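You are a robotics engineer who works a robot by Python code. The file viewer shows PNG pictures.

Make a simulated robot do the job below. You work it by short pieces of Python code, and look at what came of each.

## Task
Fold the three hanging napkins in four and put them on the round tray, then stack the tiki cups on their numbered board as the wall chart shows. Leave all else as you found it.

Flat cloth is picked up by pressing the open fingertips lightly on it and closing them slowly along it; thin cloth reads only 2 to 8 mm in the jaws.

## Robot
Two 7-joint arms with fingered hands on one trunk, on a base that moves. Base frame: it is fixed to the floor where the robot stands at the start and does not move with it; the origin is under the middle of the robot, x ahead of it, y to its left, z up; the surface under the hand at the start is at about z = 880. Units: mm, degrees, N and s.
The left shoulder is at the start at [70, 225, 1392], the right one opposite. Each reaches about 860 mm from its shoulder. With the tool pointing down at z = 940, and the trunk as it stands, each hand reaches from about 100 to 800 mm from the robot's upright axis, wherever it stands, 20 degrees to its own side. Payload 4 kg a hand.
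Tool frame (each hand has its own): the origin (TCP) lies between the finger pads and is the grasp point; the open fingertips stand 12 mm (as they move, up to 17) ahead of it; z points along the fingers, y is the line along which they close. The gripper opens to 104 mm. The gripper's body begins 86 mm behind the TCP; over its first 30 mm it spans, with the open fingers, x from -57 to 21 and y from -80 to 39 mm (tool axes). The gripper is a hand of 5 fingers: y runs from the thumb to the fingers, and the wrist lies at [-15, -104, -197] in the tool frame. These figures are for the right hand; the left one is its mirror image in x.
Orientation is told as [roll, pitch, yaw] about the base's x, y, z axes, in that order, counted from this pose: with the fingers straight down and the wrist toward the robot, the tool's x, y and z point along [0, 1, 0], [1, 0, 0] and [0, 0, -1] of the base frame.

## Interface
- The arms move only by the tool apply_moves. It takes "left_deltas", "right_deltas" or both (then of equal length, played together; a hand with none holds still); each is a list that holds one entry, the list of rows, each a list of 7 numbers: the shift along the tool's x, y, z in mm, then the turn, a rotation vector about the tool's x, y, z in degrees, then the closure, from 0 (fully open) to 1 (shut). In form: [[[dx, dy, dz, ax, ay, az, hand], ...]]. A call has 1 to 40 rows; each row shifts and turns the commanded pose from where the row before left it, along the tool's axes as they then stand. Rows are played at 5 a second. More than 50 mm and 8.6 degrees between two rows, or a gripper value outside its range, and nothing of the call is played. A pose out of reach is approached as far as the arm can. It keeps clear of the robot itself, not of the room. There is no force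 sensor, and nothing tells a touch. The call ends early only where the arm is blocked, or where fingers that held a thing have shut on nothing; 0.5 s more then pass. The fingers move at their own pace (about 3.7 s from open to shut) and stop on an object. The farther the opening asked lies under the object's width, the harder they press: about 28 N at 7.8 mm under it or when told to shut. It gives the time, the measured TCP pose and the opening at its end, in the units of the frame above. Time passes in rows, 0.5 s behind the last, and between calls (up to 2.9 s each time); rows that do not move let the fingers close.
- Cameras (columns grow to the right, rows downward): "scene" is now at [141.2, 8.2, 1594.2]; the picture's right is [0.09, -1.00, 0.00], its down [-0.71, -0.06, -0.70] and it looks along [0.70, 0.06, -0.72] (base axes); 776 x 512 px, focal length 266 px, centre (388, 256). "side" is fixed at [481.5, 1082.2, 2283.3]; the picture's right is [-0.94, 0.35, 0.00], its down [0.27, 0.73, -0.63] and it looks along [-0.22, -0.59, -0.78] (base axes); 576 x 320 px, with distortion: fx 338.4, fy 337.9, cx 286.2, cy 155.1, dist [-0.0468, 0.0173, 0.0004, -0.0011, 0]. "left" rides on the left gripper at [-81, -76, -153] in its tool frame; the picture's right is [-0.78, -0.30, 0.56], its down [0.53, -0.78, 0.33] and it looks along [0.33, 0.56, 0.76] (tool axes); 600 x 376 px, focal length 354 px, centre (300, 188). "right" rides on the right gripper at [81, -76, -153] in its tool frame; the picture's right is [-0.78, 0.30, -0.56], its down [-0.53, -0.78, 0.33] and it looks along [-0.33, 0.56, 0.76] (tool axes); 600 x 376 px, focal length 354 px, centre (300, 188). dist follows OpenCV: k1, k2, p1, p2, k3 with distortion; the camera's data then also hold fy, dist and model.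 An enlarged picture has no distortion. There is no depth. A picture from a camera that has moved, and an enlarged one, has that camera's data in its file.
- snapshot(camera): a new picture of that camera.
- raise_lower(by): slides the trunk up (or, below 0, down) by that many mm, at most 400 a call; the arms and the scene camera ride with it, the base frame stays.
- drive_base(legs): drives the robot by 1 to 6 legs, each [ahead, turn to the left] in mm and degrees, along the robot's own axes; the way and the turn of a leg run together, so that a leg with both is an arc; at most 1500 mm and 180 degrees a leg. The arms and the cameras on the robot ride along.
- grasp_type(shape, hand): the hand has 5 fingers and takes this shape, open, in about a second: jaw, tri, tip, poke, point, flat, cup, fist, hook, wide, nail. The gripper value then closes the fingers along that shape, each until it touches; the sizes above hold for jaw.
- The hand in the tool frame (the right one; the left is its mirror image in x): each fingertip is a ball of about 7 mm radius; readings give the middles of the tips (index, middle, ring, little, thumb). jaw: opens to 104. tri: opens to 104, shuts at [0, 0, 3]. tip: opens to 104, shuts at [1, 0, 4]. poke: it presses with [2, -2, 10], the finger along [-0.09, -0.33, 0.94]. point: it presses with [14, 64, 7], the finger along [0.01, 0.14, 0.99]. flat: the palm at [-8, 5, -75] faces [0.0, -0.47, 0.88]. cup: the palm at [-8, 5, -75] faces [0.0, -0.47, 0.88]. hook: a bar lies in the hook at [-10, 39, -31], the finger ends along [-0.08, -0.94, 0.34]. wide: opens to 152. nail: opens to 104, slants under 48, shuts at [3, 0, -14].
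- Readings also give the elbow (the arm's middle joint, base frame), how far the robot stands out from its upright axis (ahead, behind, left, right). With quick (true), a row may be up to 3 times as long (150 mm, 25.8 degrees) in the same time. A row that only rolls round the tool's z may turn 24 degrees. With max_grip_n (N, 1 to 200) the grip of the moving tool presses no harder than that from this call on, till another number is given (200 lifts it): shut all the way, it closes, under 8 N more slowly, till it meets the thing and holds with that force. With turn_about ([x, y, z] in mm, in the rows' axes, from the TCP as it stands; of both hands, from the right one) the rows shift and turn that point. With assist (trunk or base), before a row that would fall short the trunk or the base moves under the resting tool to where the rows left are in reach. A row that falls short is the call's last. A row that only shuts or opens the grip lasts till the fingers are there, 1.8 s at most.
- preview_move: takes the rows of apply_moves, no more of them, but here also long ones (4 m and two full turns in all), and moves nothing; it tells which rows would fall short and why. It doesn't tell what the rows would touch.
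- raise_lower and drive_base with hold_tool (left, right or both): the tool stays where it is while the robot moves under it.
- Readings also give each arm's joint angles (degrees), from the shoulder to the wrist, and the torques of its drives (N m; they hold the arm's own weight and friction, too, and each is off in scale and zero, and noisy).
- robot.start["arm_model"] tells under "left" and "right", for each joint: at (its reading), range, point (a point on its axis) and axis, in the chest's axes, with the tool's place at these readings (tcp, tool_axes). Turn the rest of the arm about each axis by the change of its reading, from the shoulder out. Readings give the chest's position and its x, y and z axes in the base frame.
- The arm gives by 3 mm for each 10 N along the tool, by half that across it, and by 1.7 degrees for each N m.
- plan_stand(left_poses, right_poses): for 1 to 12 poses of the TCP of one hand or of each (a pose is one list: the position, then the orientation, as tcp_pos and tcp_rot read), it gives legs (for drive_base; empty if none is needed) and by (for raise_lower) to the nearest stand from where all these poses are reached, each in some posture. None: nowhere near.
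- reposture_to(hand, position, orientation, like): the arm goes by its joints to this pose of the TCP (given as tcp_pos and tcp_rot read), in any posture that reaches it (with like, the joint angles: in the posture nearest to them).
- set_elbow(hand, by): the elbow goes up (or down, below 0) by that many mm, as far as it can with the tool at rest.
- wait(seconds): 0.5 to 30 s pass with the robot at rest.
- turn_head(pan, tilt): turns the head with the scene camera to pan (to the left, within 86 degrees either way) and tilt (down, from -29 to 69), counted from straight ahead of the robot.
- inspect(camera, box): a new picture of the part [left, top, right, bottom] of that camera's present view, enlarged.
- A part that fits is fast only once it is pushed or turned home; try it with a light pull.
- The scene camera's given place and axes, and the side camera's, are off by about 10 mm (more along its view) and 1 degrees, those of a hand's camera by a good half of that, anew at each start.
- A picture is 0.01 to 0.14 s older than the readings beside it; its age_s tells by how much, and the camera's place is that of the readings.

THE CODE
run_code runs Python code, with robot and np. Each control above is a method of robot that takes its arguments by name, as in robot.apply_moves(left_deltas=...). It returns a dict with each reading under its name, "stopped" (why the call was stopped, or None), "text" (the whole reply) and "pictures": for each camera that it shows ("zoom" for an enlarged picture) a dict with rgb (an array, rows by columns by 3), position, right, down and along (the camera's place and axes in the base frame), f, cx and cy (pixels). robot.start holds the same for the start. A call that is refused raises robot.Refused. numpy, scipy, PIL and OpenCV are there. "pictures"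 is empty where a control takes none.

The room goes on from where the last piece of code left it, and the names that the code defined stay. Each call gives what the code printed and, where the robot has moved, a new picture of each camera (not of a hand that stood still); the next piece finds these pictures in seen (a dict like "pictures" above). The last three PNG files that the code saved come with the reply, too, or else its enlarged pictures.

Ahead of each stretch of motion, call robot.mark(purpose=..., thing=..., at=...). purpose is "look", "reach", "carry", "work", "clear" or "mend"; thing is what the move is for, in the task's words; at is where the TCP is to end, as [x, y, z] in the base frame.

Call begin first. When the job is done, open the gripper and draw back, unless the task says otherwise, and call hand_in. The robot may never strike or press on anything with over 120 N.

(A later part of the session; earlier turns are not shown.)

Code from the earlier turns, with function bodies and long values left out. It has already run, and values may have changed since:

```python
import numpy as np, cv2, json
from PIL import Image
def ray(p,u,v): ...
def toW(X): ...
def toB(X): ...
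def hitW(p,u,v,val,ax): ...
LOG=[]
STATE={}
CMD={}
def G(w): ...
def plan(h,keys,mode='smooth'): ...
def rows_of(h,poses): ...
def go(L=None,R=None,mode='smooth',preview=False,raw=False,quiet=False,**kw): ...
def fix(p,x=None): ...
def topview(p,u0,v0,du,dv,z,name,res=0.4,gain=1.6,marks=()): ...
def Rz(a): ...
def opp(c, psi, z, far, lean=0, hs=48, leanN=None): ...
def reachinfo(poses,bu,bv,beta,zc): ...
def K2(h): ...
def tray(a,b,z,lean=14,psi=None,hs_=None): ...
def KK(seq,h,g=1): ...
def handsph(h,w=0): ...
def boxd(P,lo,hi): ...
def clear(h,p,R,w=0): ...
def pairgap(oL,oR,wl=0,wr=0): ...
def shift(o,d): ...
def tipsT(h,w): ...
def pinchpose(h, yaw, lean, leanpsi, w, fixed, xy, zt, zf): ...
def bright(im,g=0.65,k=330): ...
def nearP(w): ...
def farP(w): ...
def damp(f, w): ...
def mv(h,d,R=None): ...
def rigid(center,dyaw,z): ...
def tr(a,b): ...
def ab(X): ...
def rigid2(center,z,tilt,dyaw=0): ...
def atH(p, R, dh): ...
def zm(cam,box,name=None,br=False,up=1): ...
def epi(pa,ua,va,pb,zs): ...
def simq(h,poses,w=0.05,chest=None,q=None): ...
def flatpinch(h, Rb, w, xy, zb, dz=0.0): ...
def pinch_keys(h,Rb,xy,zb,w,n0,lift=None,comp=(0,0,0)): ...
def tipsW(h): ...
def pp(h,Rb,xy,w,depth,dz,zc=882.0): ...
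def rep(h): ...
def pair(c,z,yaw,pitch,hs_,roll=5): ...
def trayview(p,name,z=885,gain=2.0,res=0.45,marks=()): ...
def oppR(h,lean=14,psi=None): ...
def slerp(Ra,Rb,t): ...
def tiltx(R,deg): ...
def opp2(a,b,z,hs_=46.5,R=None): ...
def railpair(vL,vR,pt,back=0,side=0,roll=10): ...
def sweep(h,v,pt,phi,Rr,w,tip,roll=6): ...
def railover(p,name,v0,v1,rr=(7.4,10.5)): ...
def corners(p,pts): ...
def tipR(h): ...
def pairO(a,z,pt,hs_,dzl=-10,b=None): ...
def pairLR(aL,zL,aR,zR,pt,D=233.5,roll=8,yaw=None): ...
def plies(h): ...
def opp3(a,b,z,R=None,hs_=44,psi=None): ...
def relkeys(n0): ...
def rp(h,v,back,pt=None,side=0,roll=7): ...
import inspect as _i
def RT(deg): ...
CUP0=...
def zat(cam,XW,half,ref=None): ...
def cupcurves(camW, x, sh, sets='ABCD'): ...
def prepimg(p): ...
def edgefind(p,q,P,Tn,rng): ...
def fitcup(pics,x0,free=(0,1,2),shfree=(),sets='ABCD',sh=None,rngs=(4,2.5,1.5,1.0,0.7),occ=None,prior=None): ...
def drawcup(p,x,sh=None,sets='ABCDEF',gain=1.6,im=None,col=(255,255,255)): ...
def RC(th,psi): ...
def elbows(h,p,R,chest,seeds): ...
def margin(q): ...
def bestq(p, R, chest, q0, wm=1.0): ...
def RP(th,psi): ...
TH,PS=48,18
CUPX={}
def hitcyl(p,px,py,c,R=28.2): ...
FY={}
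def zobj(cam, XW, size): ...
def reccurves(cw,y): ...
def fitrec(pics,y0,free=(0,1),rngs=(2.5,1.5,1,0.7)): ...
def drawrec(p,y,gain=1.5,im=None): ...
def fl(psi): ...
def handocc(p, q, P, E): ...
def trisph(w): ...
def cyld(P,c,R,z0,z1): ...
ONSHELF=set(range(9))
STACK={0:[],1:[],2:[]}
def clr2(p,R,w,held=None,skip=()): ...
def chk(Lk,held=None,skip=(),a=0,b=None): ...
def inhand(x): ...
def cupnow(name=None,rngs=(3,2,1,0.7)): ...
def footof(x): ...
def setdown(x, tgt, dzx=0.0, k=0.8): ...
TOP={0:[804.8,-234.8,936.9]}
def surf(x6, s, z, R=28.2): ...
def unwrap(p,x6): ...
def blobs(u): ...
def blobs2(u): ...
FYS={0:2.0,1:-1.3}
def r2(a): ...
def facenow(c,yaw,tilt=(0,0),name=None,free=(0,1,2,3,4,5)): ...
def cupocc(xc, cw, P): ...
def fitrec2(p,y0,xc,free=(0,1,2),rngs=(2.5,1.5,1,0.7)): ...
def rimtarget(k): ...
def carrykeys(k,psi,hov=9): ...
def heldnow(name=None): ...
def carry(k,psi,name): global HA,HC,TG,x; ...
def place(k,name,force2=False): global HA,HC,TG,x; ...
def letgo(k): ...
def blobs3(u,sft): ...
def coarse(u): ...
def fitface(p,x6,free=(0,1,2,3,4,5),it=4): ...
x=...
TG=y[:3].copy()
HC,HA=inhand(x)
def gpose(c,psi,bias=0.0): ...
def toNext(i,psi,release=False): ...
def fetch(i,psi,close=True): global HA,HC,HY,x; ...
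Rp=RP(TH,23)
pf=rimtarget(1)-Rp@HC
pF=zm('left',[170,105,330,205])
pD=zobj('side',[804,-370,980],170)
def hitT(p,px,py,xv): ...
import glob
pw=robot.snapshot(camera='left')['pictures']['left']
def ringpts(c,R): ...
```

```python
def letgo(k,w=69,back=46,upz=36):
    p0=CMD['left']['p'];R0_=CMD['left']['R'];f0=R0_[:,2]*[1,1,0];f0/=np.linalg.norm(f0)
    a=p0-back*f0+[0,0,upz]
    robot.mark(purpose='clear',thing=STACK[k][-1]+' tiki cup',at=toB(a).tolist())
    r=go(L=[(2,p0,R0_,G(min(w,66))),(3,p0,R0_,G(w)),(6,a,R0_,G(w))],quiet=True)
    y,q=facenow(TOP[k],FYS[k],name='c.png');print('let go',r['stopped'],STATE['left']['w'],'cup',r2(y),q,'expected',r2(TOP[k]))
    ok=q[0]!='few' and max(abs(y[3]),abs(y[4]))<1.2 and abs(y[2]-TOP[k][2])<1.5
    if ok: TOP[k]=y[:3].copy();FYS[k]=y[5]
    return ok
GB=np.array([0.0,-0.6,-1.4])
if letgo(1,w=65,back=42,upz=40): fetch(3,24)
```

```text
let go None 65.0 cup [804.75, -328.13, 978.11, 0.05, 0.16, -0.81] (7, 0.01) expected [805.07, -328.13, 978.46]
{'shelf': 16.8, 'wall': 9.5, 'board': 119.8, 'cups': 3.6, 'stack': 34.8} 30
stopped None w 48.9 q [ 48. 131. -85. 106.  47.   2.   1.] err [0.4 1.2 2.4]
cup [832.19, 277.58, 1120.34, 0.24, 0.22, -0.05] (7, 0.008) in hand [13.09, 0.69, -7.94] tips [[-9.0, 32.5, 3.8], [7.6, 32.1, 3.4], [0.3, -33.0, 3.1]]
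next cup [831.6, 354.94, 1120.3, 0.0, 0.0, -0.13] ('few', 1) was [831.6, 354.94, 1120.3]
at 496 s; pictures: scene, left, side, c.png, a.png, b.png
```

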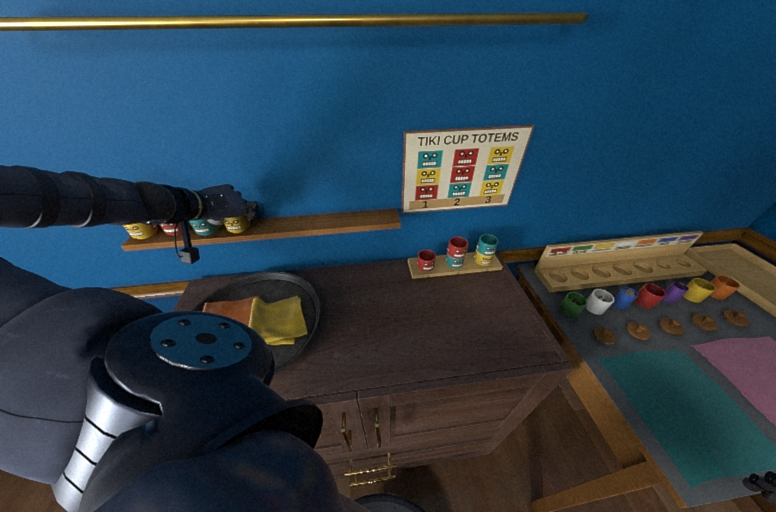

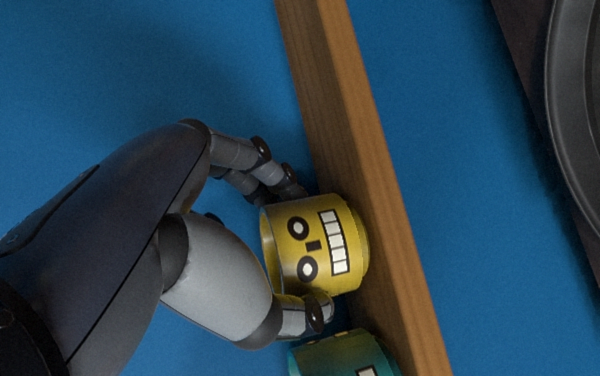

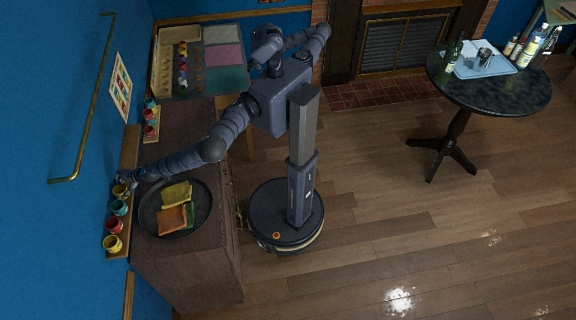

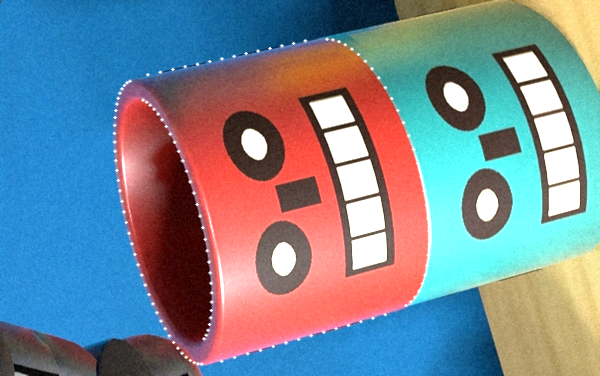

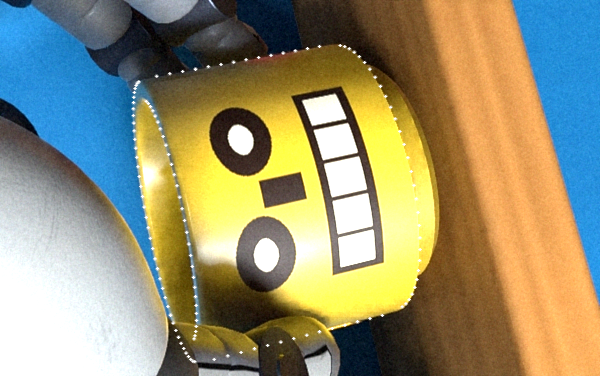

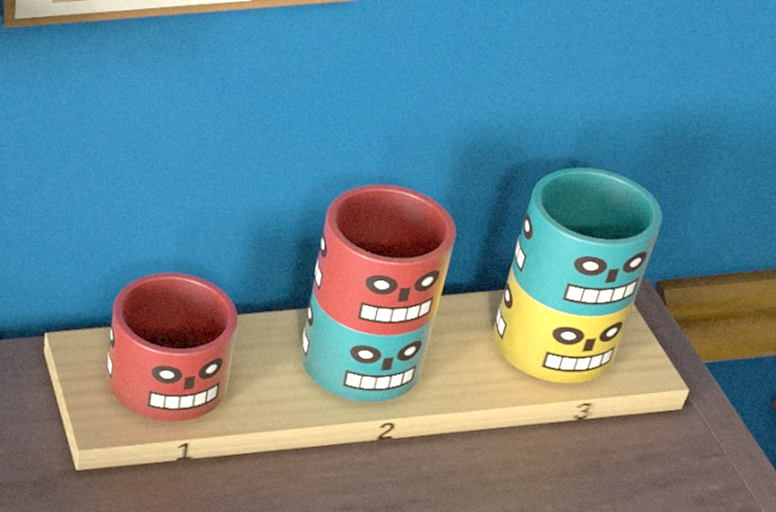

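```python
TOP[0]=np.array([805.1,-234.4,936.3]);FYS[0]=2.6
BIAS={0:np.array([-0.2,-1.6,0]),1:np.array([-0.4,-2.0,0]),2:np.array([0.8,-2.4,0])}
carry(0,23,'yellow')
```

```text
{'shelf': 8.4, 'wall': 13.0, 'board': 95.3, 'cups': 14.8, 'stack': 38.9} 24
stopped None w 48.9 q [ 56.  50. -70.  94.  12. -68.  20.] err [ 0.1  1.7 -0.1]
cup [804.98, -234.38, 996.07, 0.32, -0.04, -1.14] (7, 0.011) slip [-0.23, -0.15, 0.01]
lower cup [805.0, -234.72, 936.24, 0.01, 0.1, 2.68] (7, 0.006)
foot - target [0.02, 0.62, 9.83]
at 501 s; pictures: scene, left, side, a.png, b.png
```

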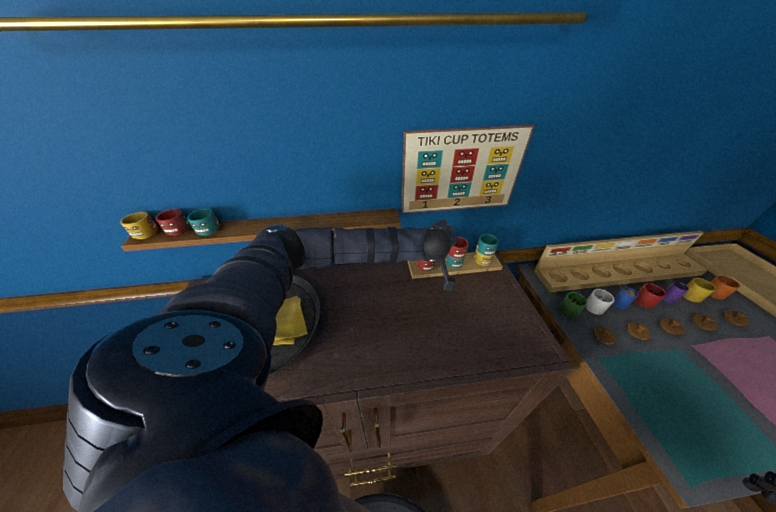

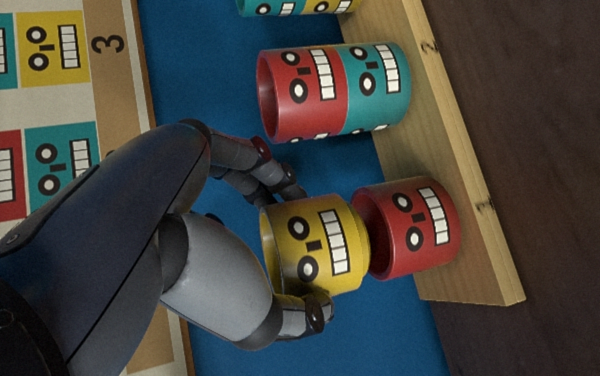

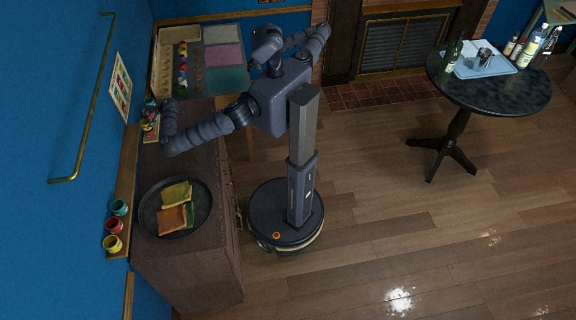

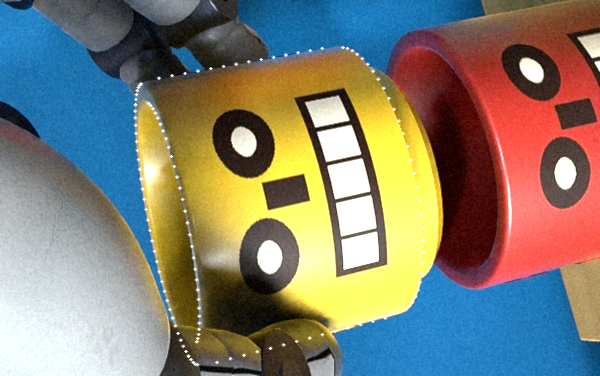

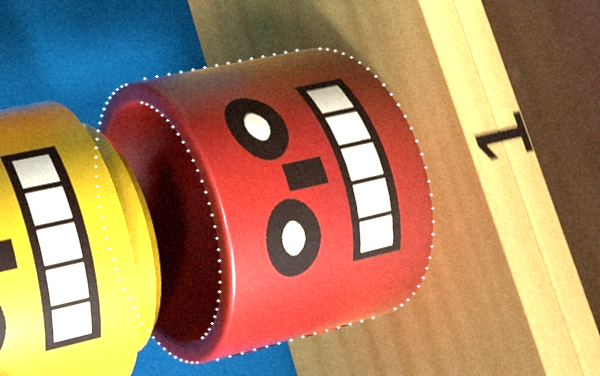

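```python
place(0,'yellow')
```

```text
stopped None err [-0.1  1.7 -0.1] w 48.9
cup [804.82, -235.02, 979.16, 0.23, 0.09, -1.14] (7, 0.01) slip [0.09, -0.02, -0.04] foot-target [-0.26, -0.09, -7.08]
seated True
at 502 s; pictures: scene, left, side, a.png
```

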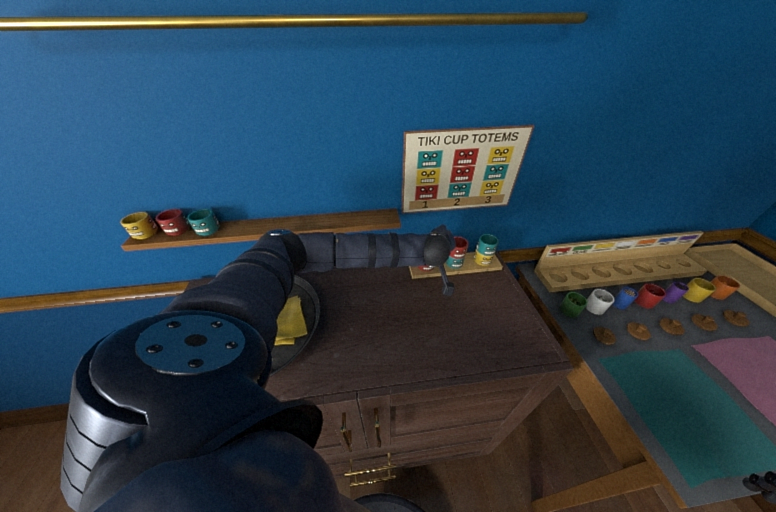

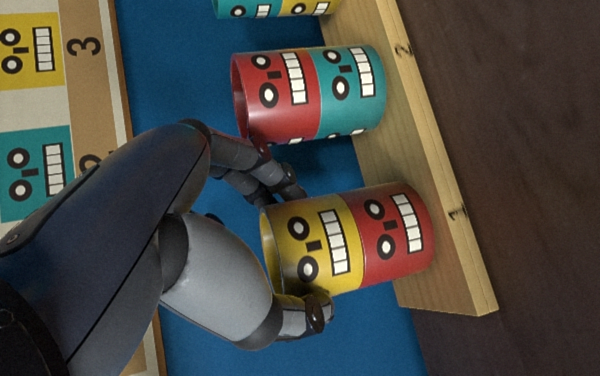

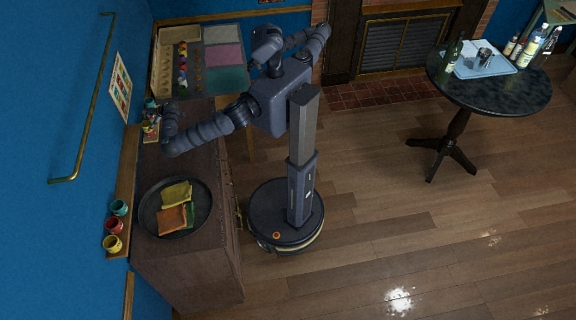

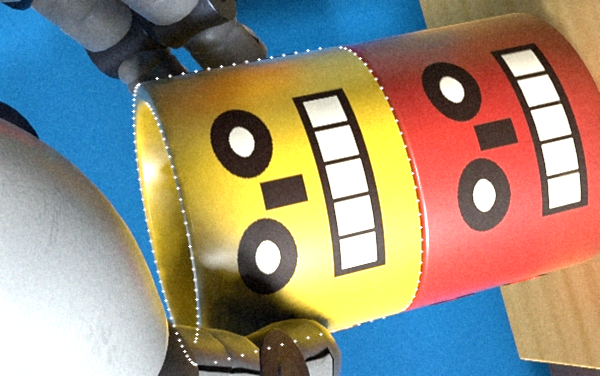

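```python
for i in (2,1,0):
    p=zobj('scene',CUPX[i]-[0,0,20],100);x_,sh,q=fitcup([p],CUPX[i],free=(0,1));y,q2=fitface(p,[*CUPX[i],0,0,FY[i]]);print(i,r2(CUPX[i]),r2(x_[:2]),q,r2(y),q2);FY[i]=y[5]
GB=np.array([-0.3,-1.0,-2.2])
if letgo(0,w=65,back=42,upz=40): fetch(2,24)
```

```text
2 [831.6, 354.94, 1120.3] [831.55, 354.58] (0.07, 0.91, 124) [832.82, 355.45, 1119.45, -0.0, 0.14, 0.04] (7, 0.022)
1 [842.03, 432.61, 1120.3] [842.32, 432.53] (0.09, 0.94, 127) [843.89, 433.79, 1119.22, 0.0, 0.12, -0.07] (7, 0.026)
0 [838.55, 511.16, 1120.3] [838.19, 510.52] (0.12, 0.9, 127) [840.75, 513.01, 1118.65, 0.07, 0.06, -3.58] (7, 0.029)
let go None 64.5 cup [805.04, -234.5, 978.23, 0.04, 0.13, -1.38] (7, 0.009) expected [804.73, -234.81, 978.34]
{'shelf': 16.8, 'wall': 9.6, 'board': 136.4, 'cups': 3.6, 'stack': 52.6} 30
stopped None w 49.1 q [ 38. 132. -91.  96.  53.  21.  -0.] err [0.5 0.7 3.1]
cup [832.38, 353.81, 1120.42, 0.32, -0.08, -0.05] (7, 0.009) in hand [13.43, 0.93, -7.84] tips [[-8.4, 31.7, 4.3], [9.0, 33.2, 3.7], [-0.3, -32.0, 3.4]]
next cup [842.03, 432.61, 1120.3, 0.0, 0.0, -0.07] ('few', 1) was [842.03, 432.61, 1120.3]
at 511 s; pictures: scene, left, side, c.png, a.png, b.png
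```

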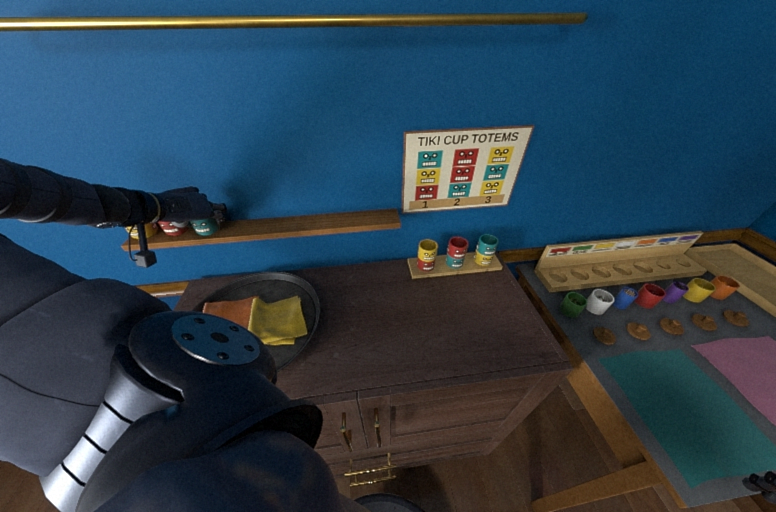

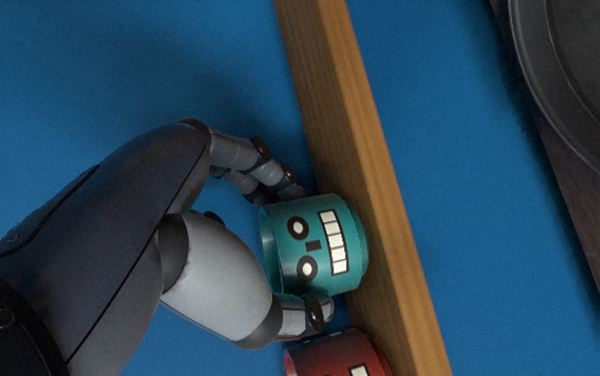

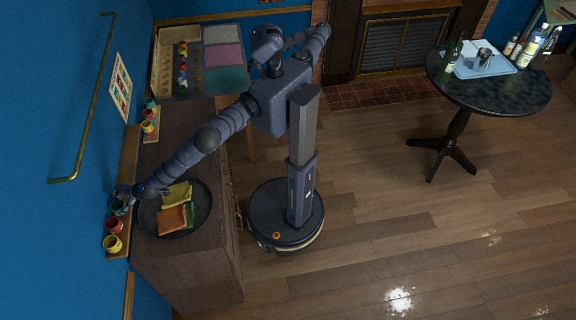

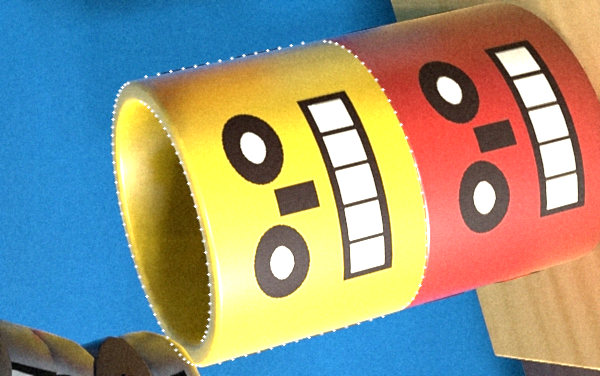

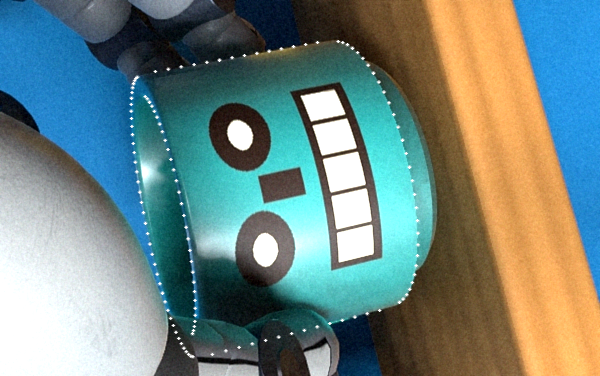

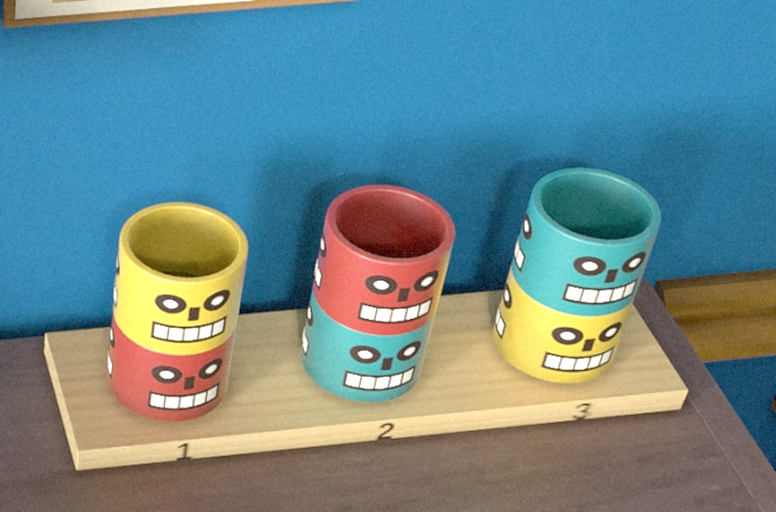

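```python
def carrykeys(k,psi,hov=9):
    Rp=RP(TH,psi);ph=np.array([*TOP[k][:2],TOP[k][2]+hov+0.4])+BIAS[k]-Rp@(HC-50*HA);p0=CMD['left']['p'];R0_=CMD['left']['R']
    a=p0+[-3,-1,15];K=[(2,a,R0_)];n=2
    e=np.array([800,-172,1126.])
    b=np.array([806,a[1]-62,1131.]);n+=3;K.append((n,b,R0_));a=b
    n+=max(3,int(np.ceil(np.linalg.norm(e-a)/39)));K.append((n,e,Rp))
    if ph[1]>-260:
        m=np.array([ph[0],ph[1]+7,max(1090,ph[2]+52)]);n+=3;K.append((n,m,Rp))
        n+=2;K.append((n,ph+[0,0,20],Rp))
    else:
        top=max([894+42*len(STACK[j]) for j in range(k)]+[0])+34+22
        t=ph+[0,9,48]
        m=np.array([ph[0],ph[1]+(e[1]-ph[1])*0.45,max(top+20,t[2]+(e[2]-t[2])*0.62)])
        n+=max(2,int(np.ceil(np.linalg.norm(m-e)/39)));K.append((n,m,Rp))
        n+=max(3,int(np.ceil(np.linalg.norm(t-m)/31)));K.append((n,t,Rp))
        n+=2;K.append((n,ph+[0,0,18],Rp))
    n+=2;K.append((n,ph,Rp))
    return K,Rp,ph
BIAS={0:np.array([-0.1,-2.0,0]),1:np.array([-0.4,-2.0,0]),2:np.array([0.8,-2.4,0])}
carry(0,24,'teal')
```

```text
{'shelf': 11.8, 'wall': 14.0, 'board': 135.6, 'cups': 20.4, 'stack': 49.6} 24
stopped None w 48.6 q [ 62.  52. -71.  96.  17. -72.  18.] err [ 0.1  0.9 -0.6]
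cup [804.81, -235.81, 1036.5, 0.01, -0.48, 0.35] (7, 0.008) slip [-0.41, 0.03, 0.33]
lower cup [804.92, -234.72, 978.33, 0.08, 0.04, -1.36] (7, 0.006)
foot - target [0.31, -1.08, 8.16]
at 517 s; pictures: scene, left, side, a.png, b.png
```

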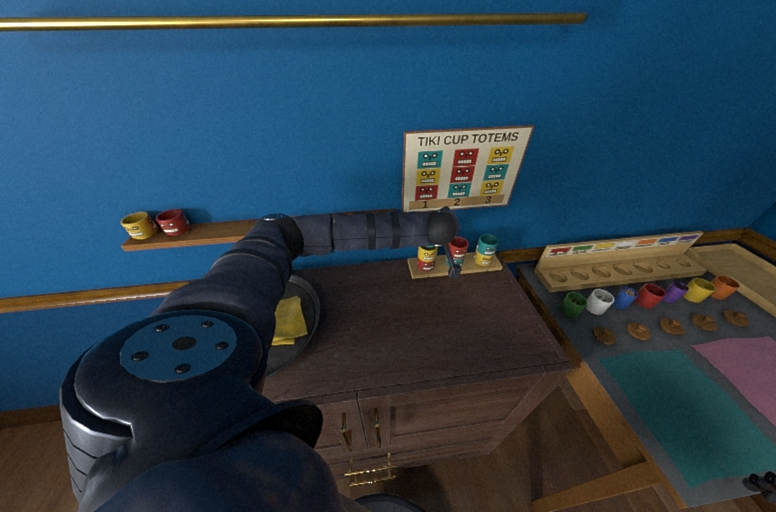

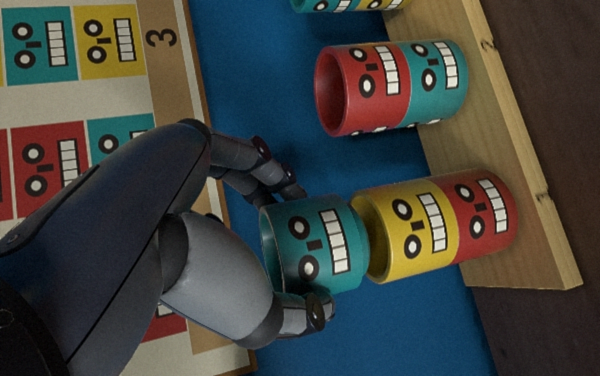

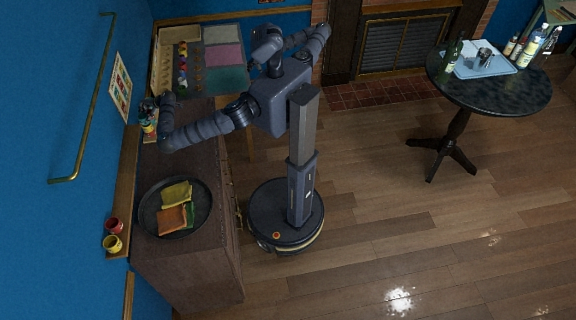

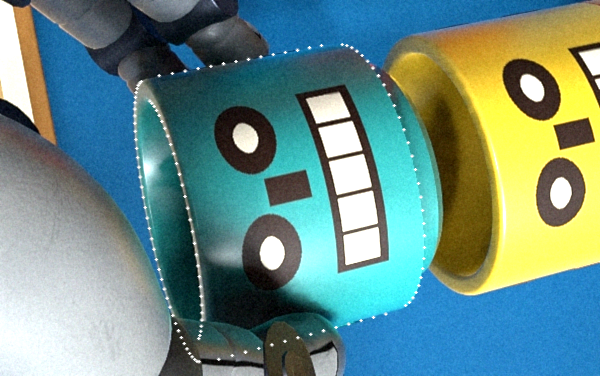

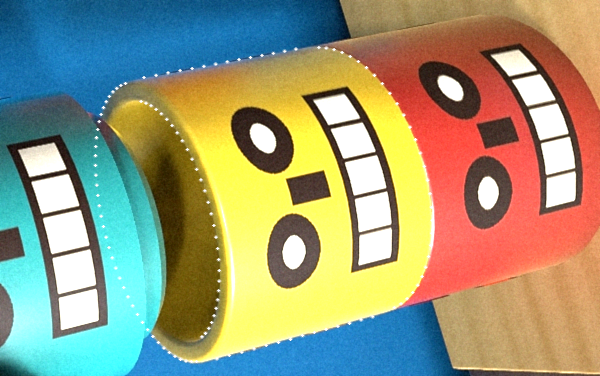

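```python
place(0,'teal')
```

```text
at the lip: foot-target [-0.38, -0.06, 3.2] (7, 0.009) err [-0.3  1.   0.1]
stopped None err [ 0.2  1.8 -0.1] w 48.6
cup [805.53, -233.98, 1021.44, 0.78, -0.06, -0.44] (7, 0.01) slip [0.81, 0.44, 0.0] foot-target [0.82, 1.29, -6.7]
seated True
at 518 s; pictures: scene, left, side, a.png
```

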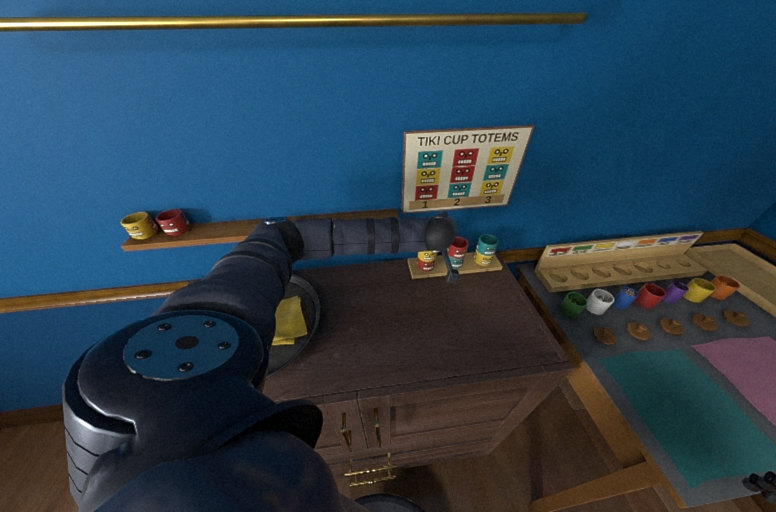

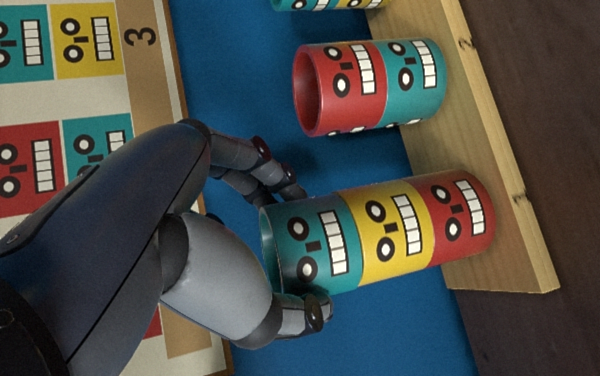

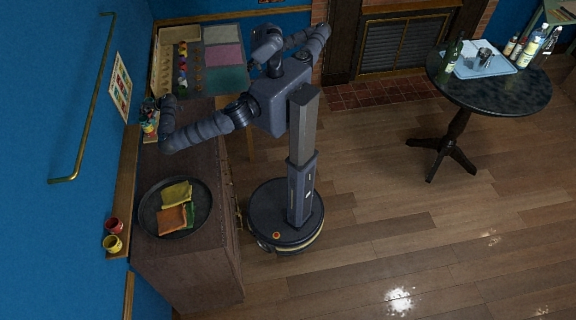

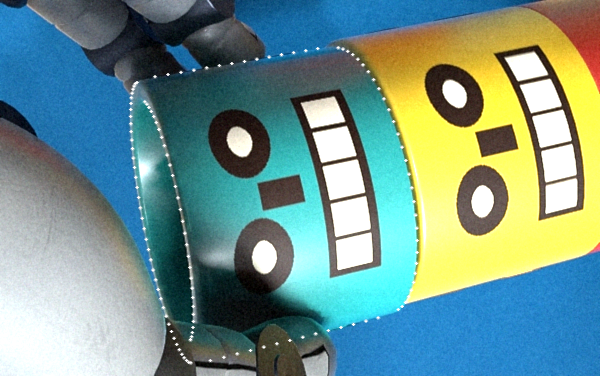

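```python
print(letgo(0,w=68,back=44,upz=38))
GB=np.array([-0.9,-0.6,-2.8])
for ps_ in (14,16,18,20):
    Lk,n,pg=toNext(1,ps_);pl=plan('left',Lk);rs=[clr2(p-GB,R,104*(1-g)+1.5) for p,R,g in pl[1:n]];print(ps_,n,{k_:round(float(min(r[k_] for r in rs)),1) for k_ in rs[0]})
    p,R,g=pl[n-1];S_=trisph(66.5);P_=p-GB+S_[:,:3]@R.T;print('   to cup 0',round((cyld(P_,CUPX[0],28.2,1070,1120.4)-S_[:,3]).min(),1),'deepest',S_[np.argmax(P_[:,0]+S_[:,3])])
print(simq('left',pl[:n])[-12::2])
pe2=zobj('scene',[850,390,1085],130);Image.fromarray(bright(pe2['rgb'])).save('a.png')
```

```text
let go None 68.4 cup [805.34, -232.89, 1020.37, 0.01, 0.12, -0.38] (7, 0.011) expected [805.58, -233.3, 1020.25]
True
14 26 {'shelf': 16.8, 'wall': 5.4, 'board': 169.7, 'cups': 3.2, 'stack': 42.1}
   to cup 0 3.2 deepest [ 9.  40.2  4.   8. ]
16 26 {'shelf': 16.8, 'wall': 4.1, 'board': 169.7, 'cups': 3.6, 'stack': 42.1}
   to cup 0 4.2 deepest [ 9.  40.2  4.   8. ]
18 26 {'shelf': 16.8, 'wall': 2.8, 'board': 169.7, 'cups': 3.6, 'stack': 42.0}
   to cup 0 5.0 deepest [ 9.  40.2  4.   8. ]
20 26 {'shelf': 16.8, 'wall': 1.6, 'board': 169.7, 'cups': 3.6, 'stack': 42.0}
   to cup 0 5.8 deepest [ 9.  40.2  4.   8. ]
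[[  62.  136.  -83.  117.   89.  -13.  -46.    0.]
 [  85.  140.  -89.  106.  110.  -31.  -81.    0.]
 [  93.  140.  -89.   95.  117.  -41.  -96.    0.]
 [  96.  140.  -89.   88.  119.  -46. -103.    0.]
 [  98.  137.  -91.   83.  120.  -46. -106.    0.]
 [ 101.  133.  -93.   77.  120.  -46. -109.    0.]]
at 521 s; pictures: scene, left, side, c.png, a.png
```

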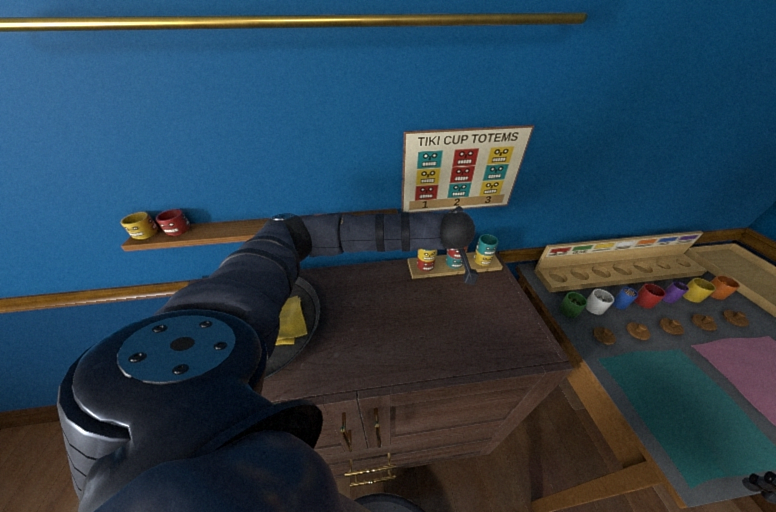

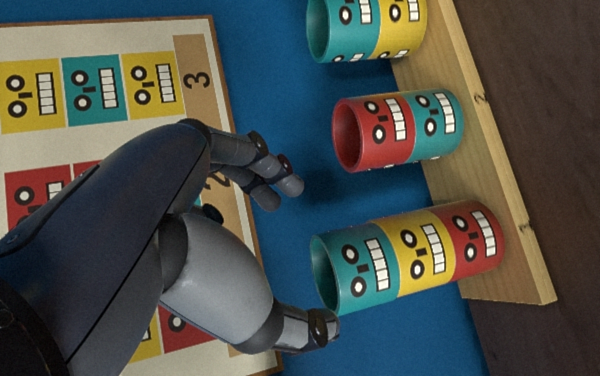

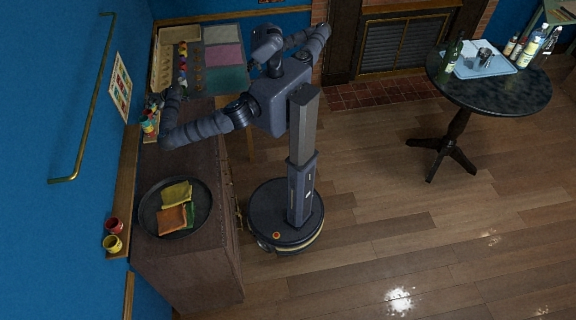

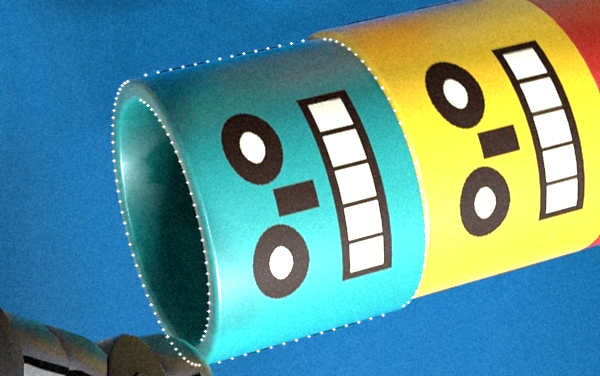

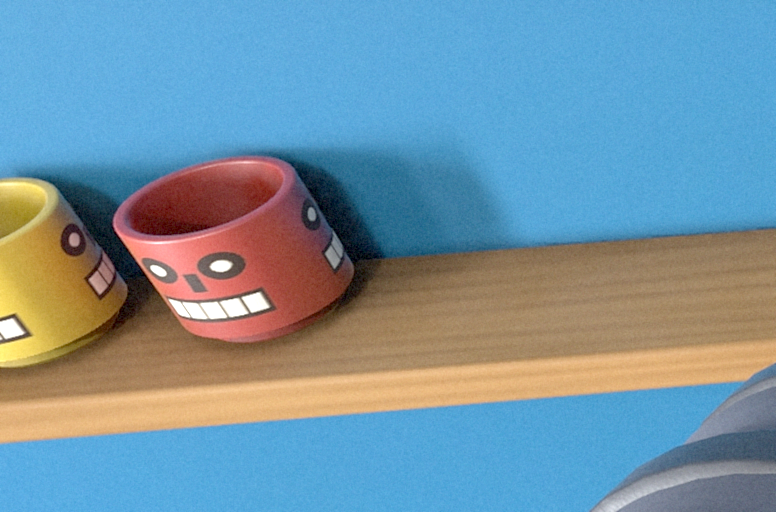

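```python
for pt in [(400,257),(770,229)]: print(hitW(fix(pe2),*pt,1070.3,2))
def goPre(i,psi):
    Lk,n,pg=toNext(i,psi);K=Lk[:3];K[-1]=(K[-1][0],K[-1][1]+[-4,0,4],K[-1][2],K[-1][3]);pl=plan('left',K)
    rs=[clr2(p,R,104*(1-g)+1.5) for p,R,g in pl[1:]];m={k_:round(float(min(r[k_] for r in rs)),1) for k_ in rs[0]};print(m,len(pl))
    assert m['shelf']>15 and m['wall']>15 and m['cups']>8 and m['stack']>8
    pv=robot.preview_move(left_deltas=[rows_of('left',plan('left',Lk))]);assert 'every row' in pv['text'],pv['text']
    robot.mark(purpose='reach',thing=CUP0[i][0]+' tiki cup',at=toB(pg).tolist())
    r=go(L=pl,raw=True)
    y,q=facenow(CUPX[i],FY[i],name='a.png');print('cup',r2(y),q,'was',r2(CUPX[i]));return y
y=goPre(1,16)
```

```text
[ 872.   400.8 1070.3]
[ 872.4  262.7 1070.3]
{'shelf': 40.1, 'wall': 52.1, 'board': 166.9, 'cups': 28.9, 'stack': 39.6} 21
left err [0.5 0.5 2.6] [0.2 0.1 0.2]
t 525.6 stopped None
left W [ 790.5  419.  1141.1] rpyW [ 48.    0.2 -73.8] w 67.1 q [  29.  136. -101.   85.   52.   48.    2.] tips [[-9.0, 40.1, 4.3], [8.5, 39.5, 4.2], [-0.6, -40.8, 2.7]]
right W [ 172.4 -492.1 1019.2] rpyW [  0.   -0.1 -48.7] w 89.2 q [  88.   77. -102.  138.   44.  -66.   72.] tips [[5.9, 52.5, 3.4], [-11.0, 52.7, 3.6], [0.2, -52.7, 3.4]]
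chest W [  90.8    7.8 1276.3] hdg -49.11
cup [842.54, 433.09, 1120.25, 0.04, 0.1, 0.15] (7, 0.008) was [842.03, 432.61, 1120.3]
at 526 s; pictures: scene, left, side, a.png
```

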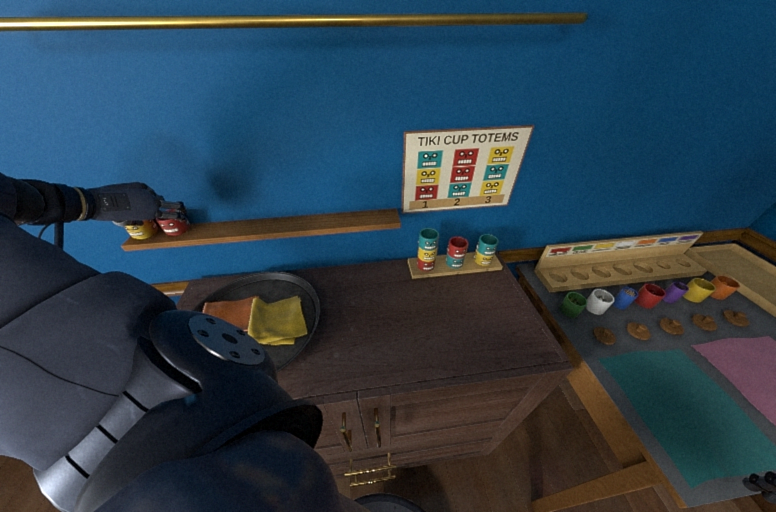

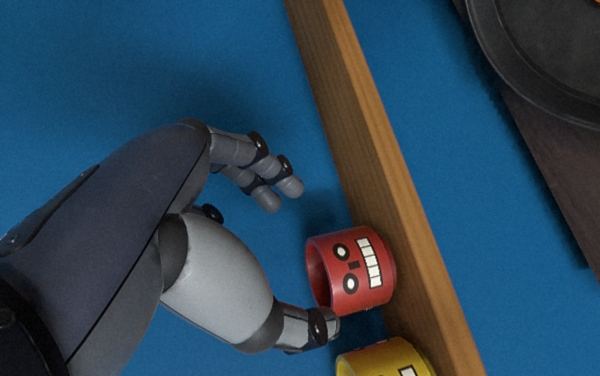

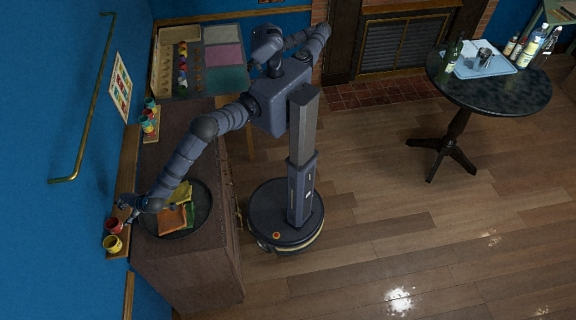

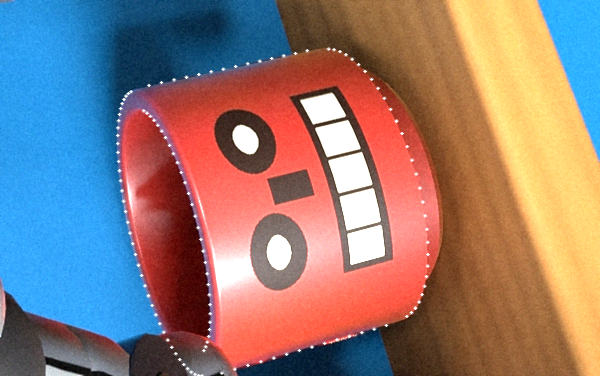

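```python
def goGrasp(i,psi,y):
    global HC,HA,x,HY
    CUPX[i]=np.r_[y[:2],1120.3];FY[i]=y[5];pg,Rg=gpose(CUPX[i],psi);f,l=fl(psi)
    K=[(3,pg-15*f+[0,0,11],Rg,G(65)),(5,pg,Rg,G(65)),(6,pg,Rg,G(65)),(8,pg,Rg,G(52)),(10,pg,Rg,G(46))]
    pv=robot.preview_move(left_deltas=[rows_of('left',plan('left',K))]);assert 'every row' in pv['text'],pv['text']
    r=go(L=K,quiet=True,max_grip_n=12);print('stopped',r['stopped'],'w',STATE['left']['w'],'q',STATE['left']['q'].round(0),'err',toW(STATE['left']['p'])-CMD['left']['p'])
    x,q=facenow(CUPX[i],FY[i],name='a.png')
    HC,HA=inhand(x);HY=x[5]-psi;print('cup',r2(x),q,'in hand',r2(HC),'tips',STATE['left']['tips'][[0,1,4]].tolist());ONSHELF.discard(i)
GB=np.array([-1.3,-0.3,-3.0])
goGrasp(1,16,y)
```

```text
stopped None w 48.9 q [  30.  124. -101.   72.   51.   49.    4.] err [1.3 0.3 2.8]
cup [841.94, 432.43, 1120.3, 0.25, -0.02, 0.19] (7, 0.008) in hand [13.53, 0.43, -9.19] tips [[-8.5, 32.1, 4.1], [8.4, 31.9, 3.7], [-0.1, -32.4, 2.3]]
at 529 s; pictures: scene, left, side, a.png
```

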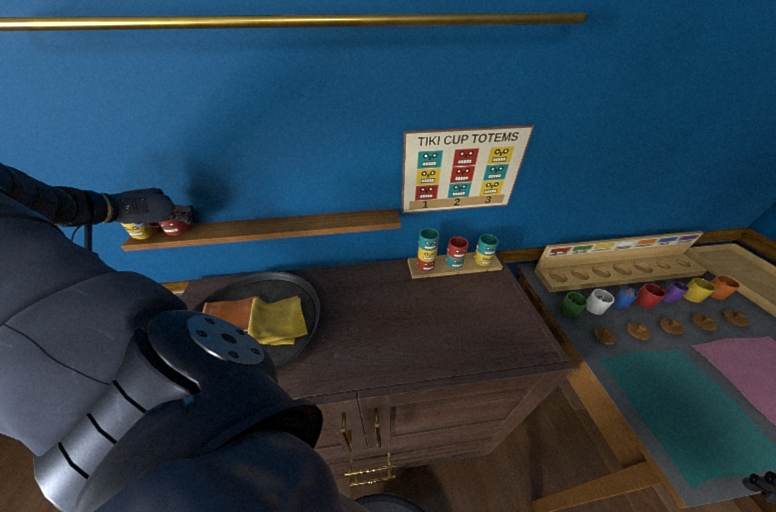

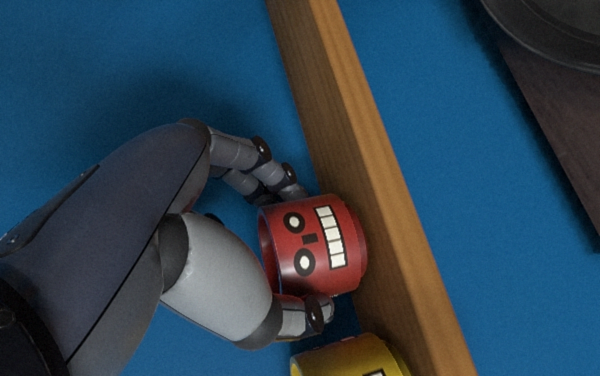

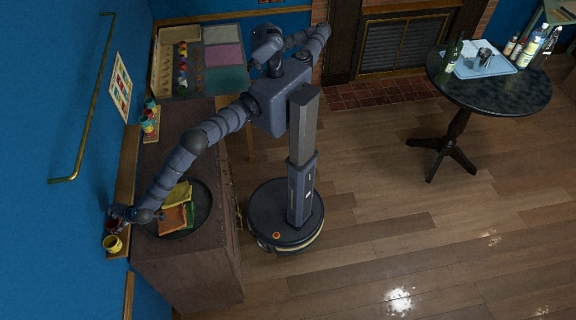

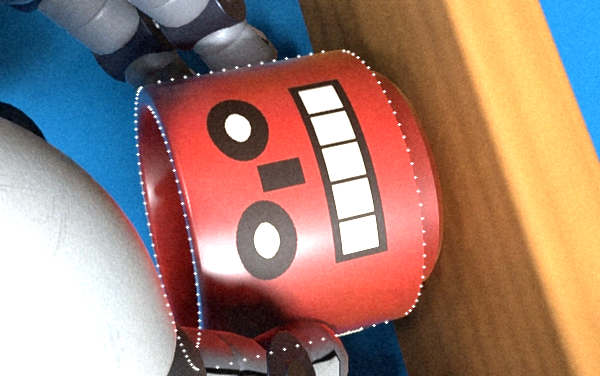

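```python
exec(_i.getsource(carrykeys).replace("a=p0+[-3,-1,15]","a=p0+[-7,-2,15]"))
BIAS={0:np.array([-0.1,-2.0,0]),1:np.array([-0.2,-1.7,0]),2:np.array([0.8,-2.0,0])}
carry(1,17,'red')
```

```text
{'shelf': 12.0, 'wall': 9.2, 'board': 124.7, 'cups': 14.2, 'stack': 33.3} 29
stopped None w 48.9 q [ 68.  39. -74.  81.  18. -65.  13.] err [ 0.5  1.1 -0.1]
cup [804.79, -328.36, 1037.2, 0.02, -0.14, 1.38] (7, 0.009) slip [-0.16, -0.5, 0.13]
lower cup [804.82, -328.29, 978.28, 0.04, 0.14, -0.84] (7, 0.01)
foot - target [0.1, -0.05, 8.92]
at 536 s; pictures: scene, left, side, a.png, b.png
```

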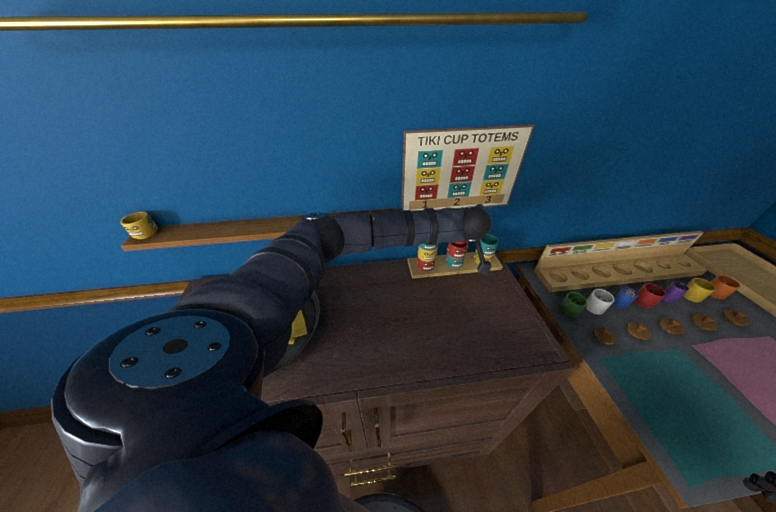

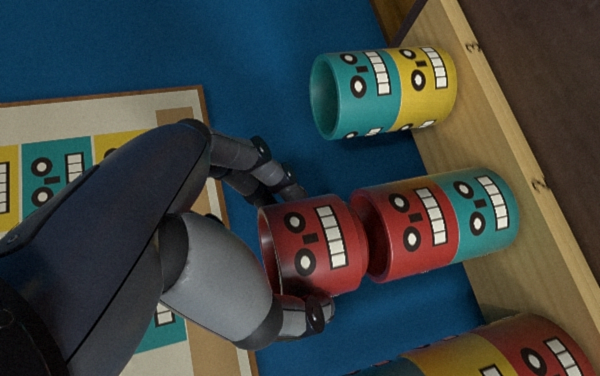

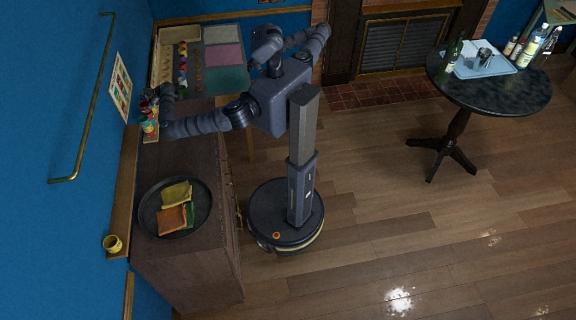

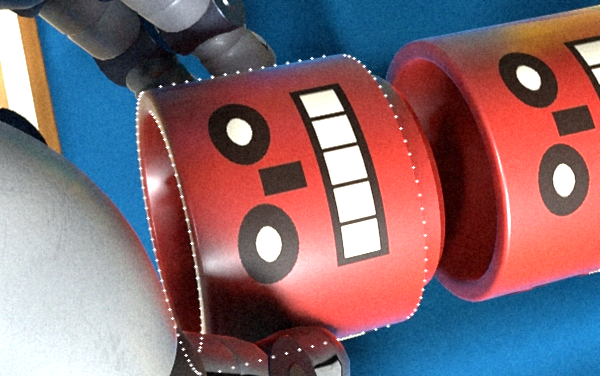

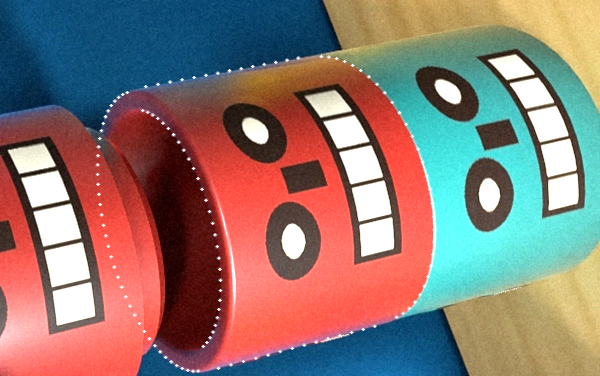

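```python
TG=TG+[0,-0.4,0]
place(1,'red')
```

```text
stopped None err [-0.1  1.1 -0.8] w 48.9
cup [804.24, -328.85, 1020.47, 0.03, 0.03, 1.3] (7, 0.008) slip [0.01, 0.18, 0.05] foot-target [-0.6, -0.14, -7.81]
seated True
at 537 s; pictures: scene, left, side, a.png
```

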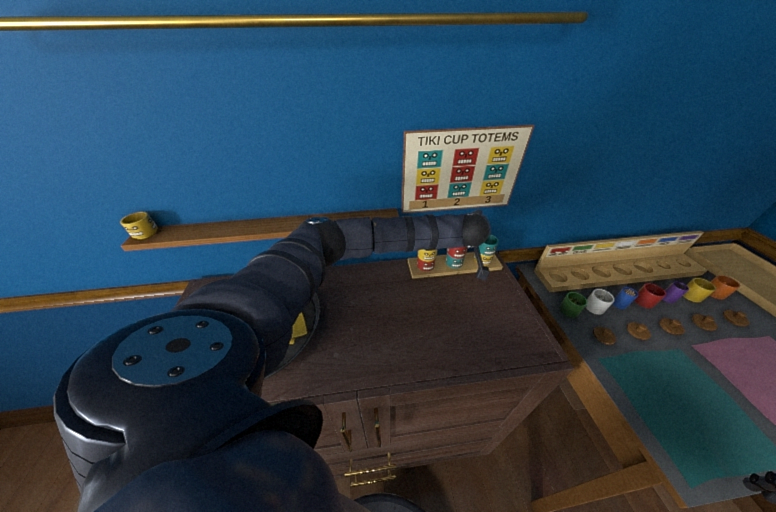

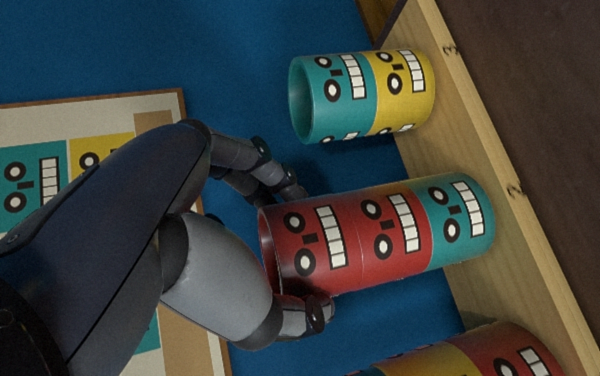

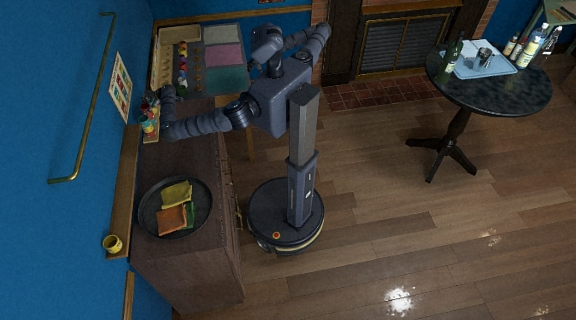

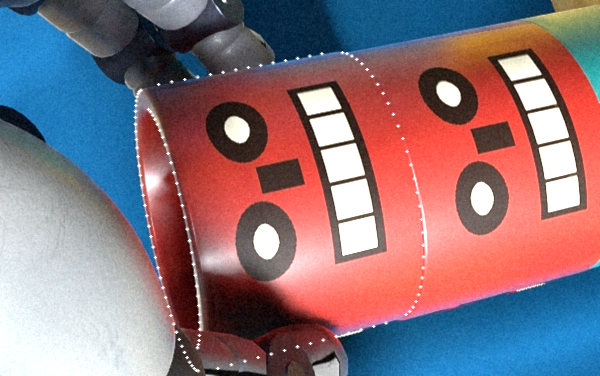

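```python
if letgo(1,w=68,back=44,upz=42):
    CUPX[0]=np.array([838.8,511.2,1120.3]);y=goPre(0,19)
```

```text
let go None 67.6 cup [803.75, -328.65, 1020.32, 0.08, 0.1, 1.06] (7, 0.008) expected [804.22, -328.83, 1020.38]
{'shelf': 40.1, 'wall': 51.5, 'board': 154.3, 'cups': 29.9, 'stack': 26.7} 26
left err [0.1 0.8 3. ] [ 0.2  0.1 -0. ]
t 544.7 stopped None
left W [ 787.3  495.7 1141.3] rpyW [ 48.    0.2 -71. ] w 64.7 q [  32.  130. -111.   69.   52.   58.    6.] tips [[-8.9, 39.1, 4.1], [9.0, 40.1, 3.6], [-0.3, -41.2, 3.0]]
right W [ 172.4 -492.1 1019.2] rpyW [  0.   -0.1 -48.7] w 89.2 q [  88.   77. -102.  138.   44.  -66.   72.] tips [[5.9, 52.5, 3.4], [-11.0, 52.7, 3.6], [0.2, -52.7, 3.4]]
chest W [  90.8    7.7 1277. ] hdg -49.12
cup [838.42, 511.28, 1120.14, 0.04, 0.11, -3.5] (7, 0.01) was [838.8, 511.2, 1120.3]
at 545 s; pictures: scene, left, side, c.png, a.png
```

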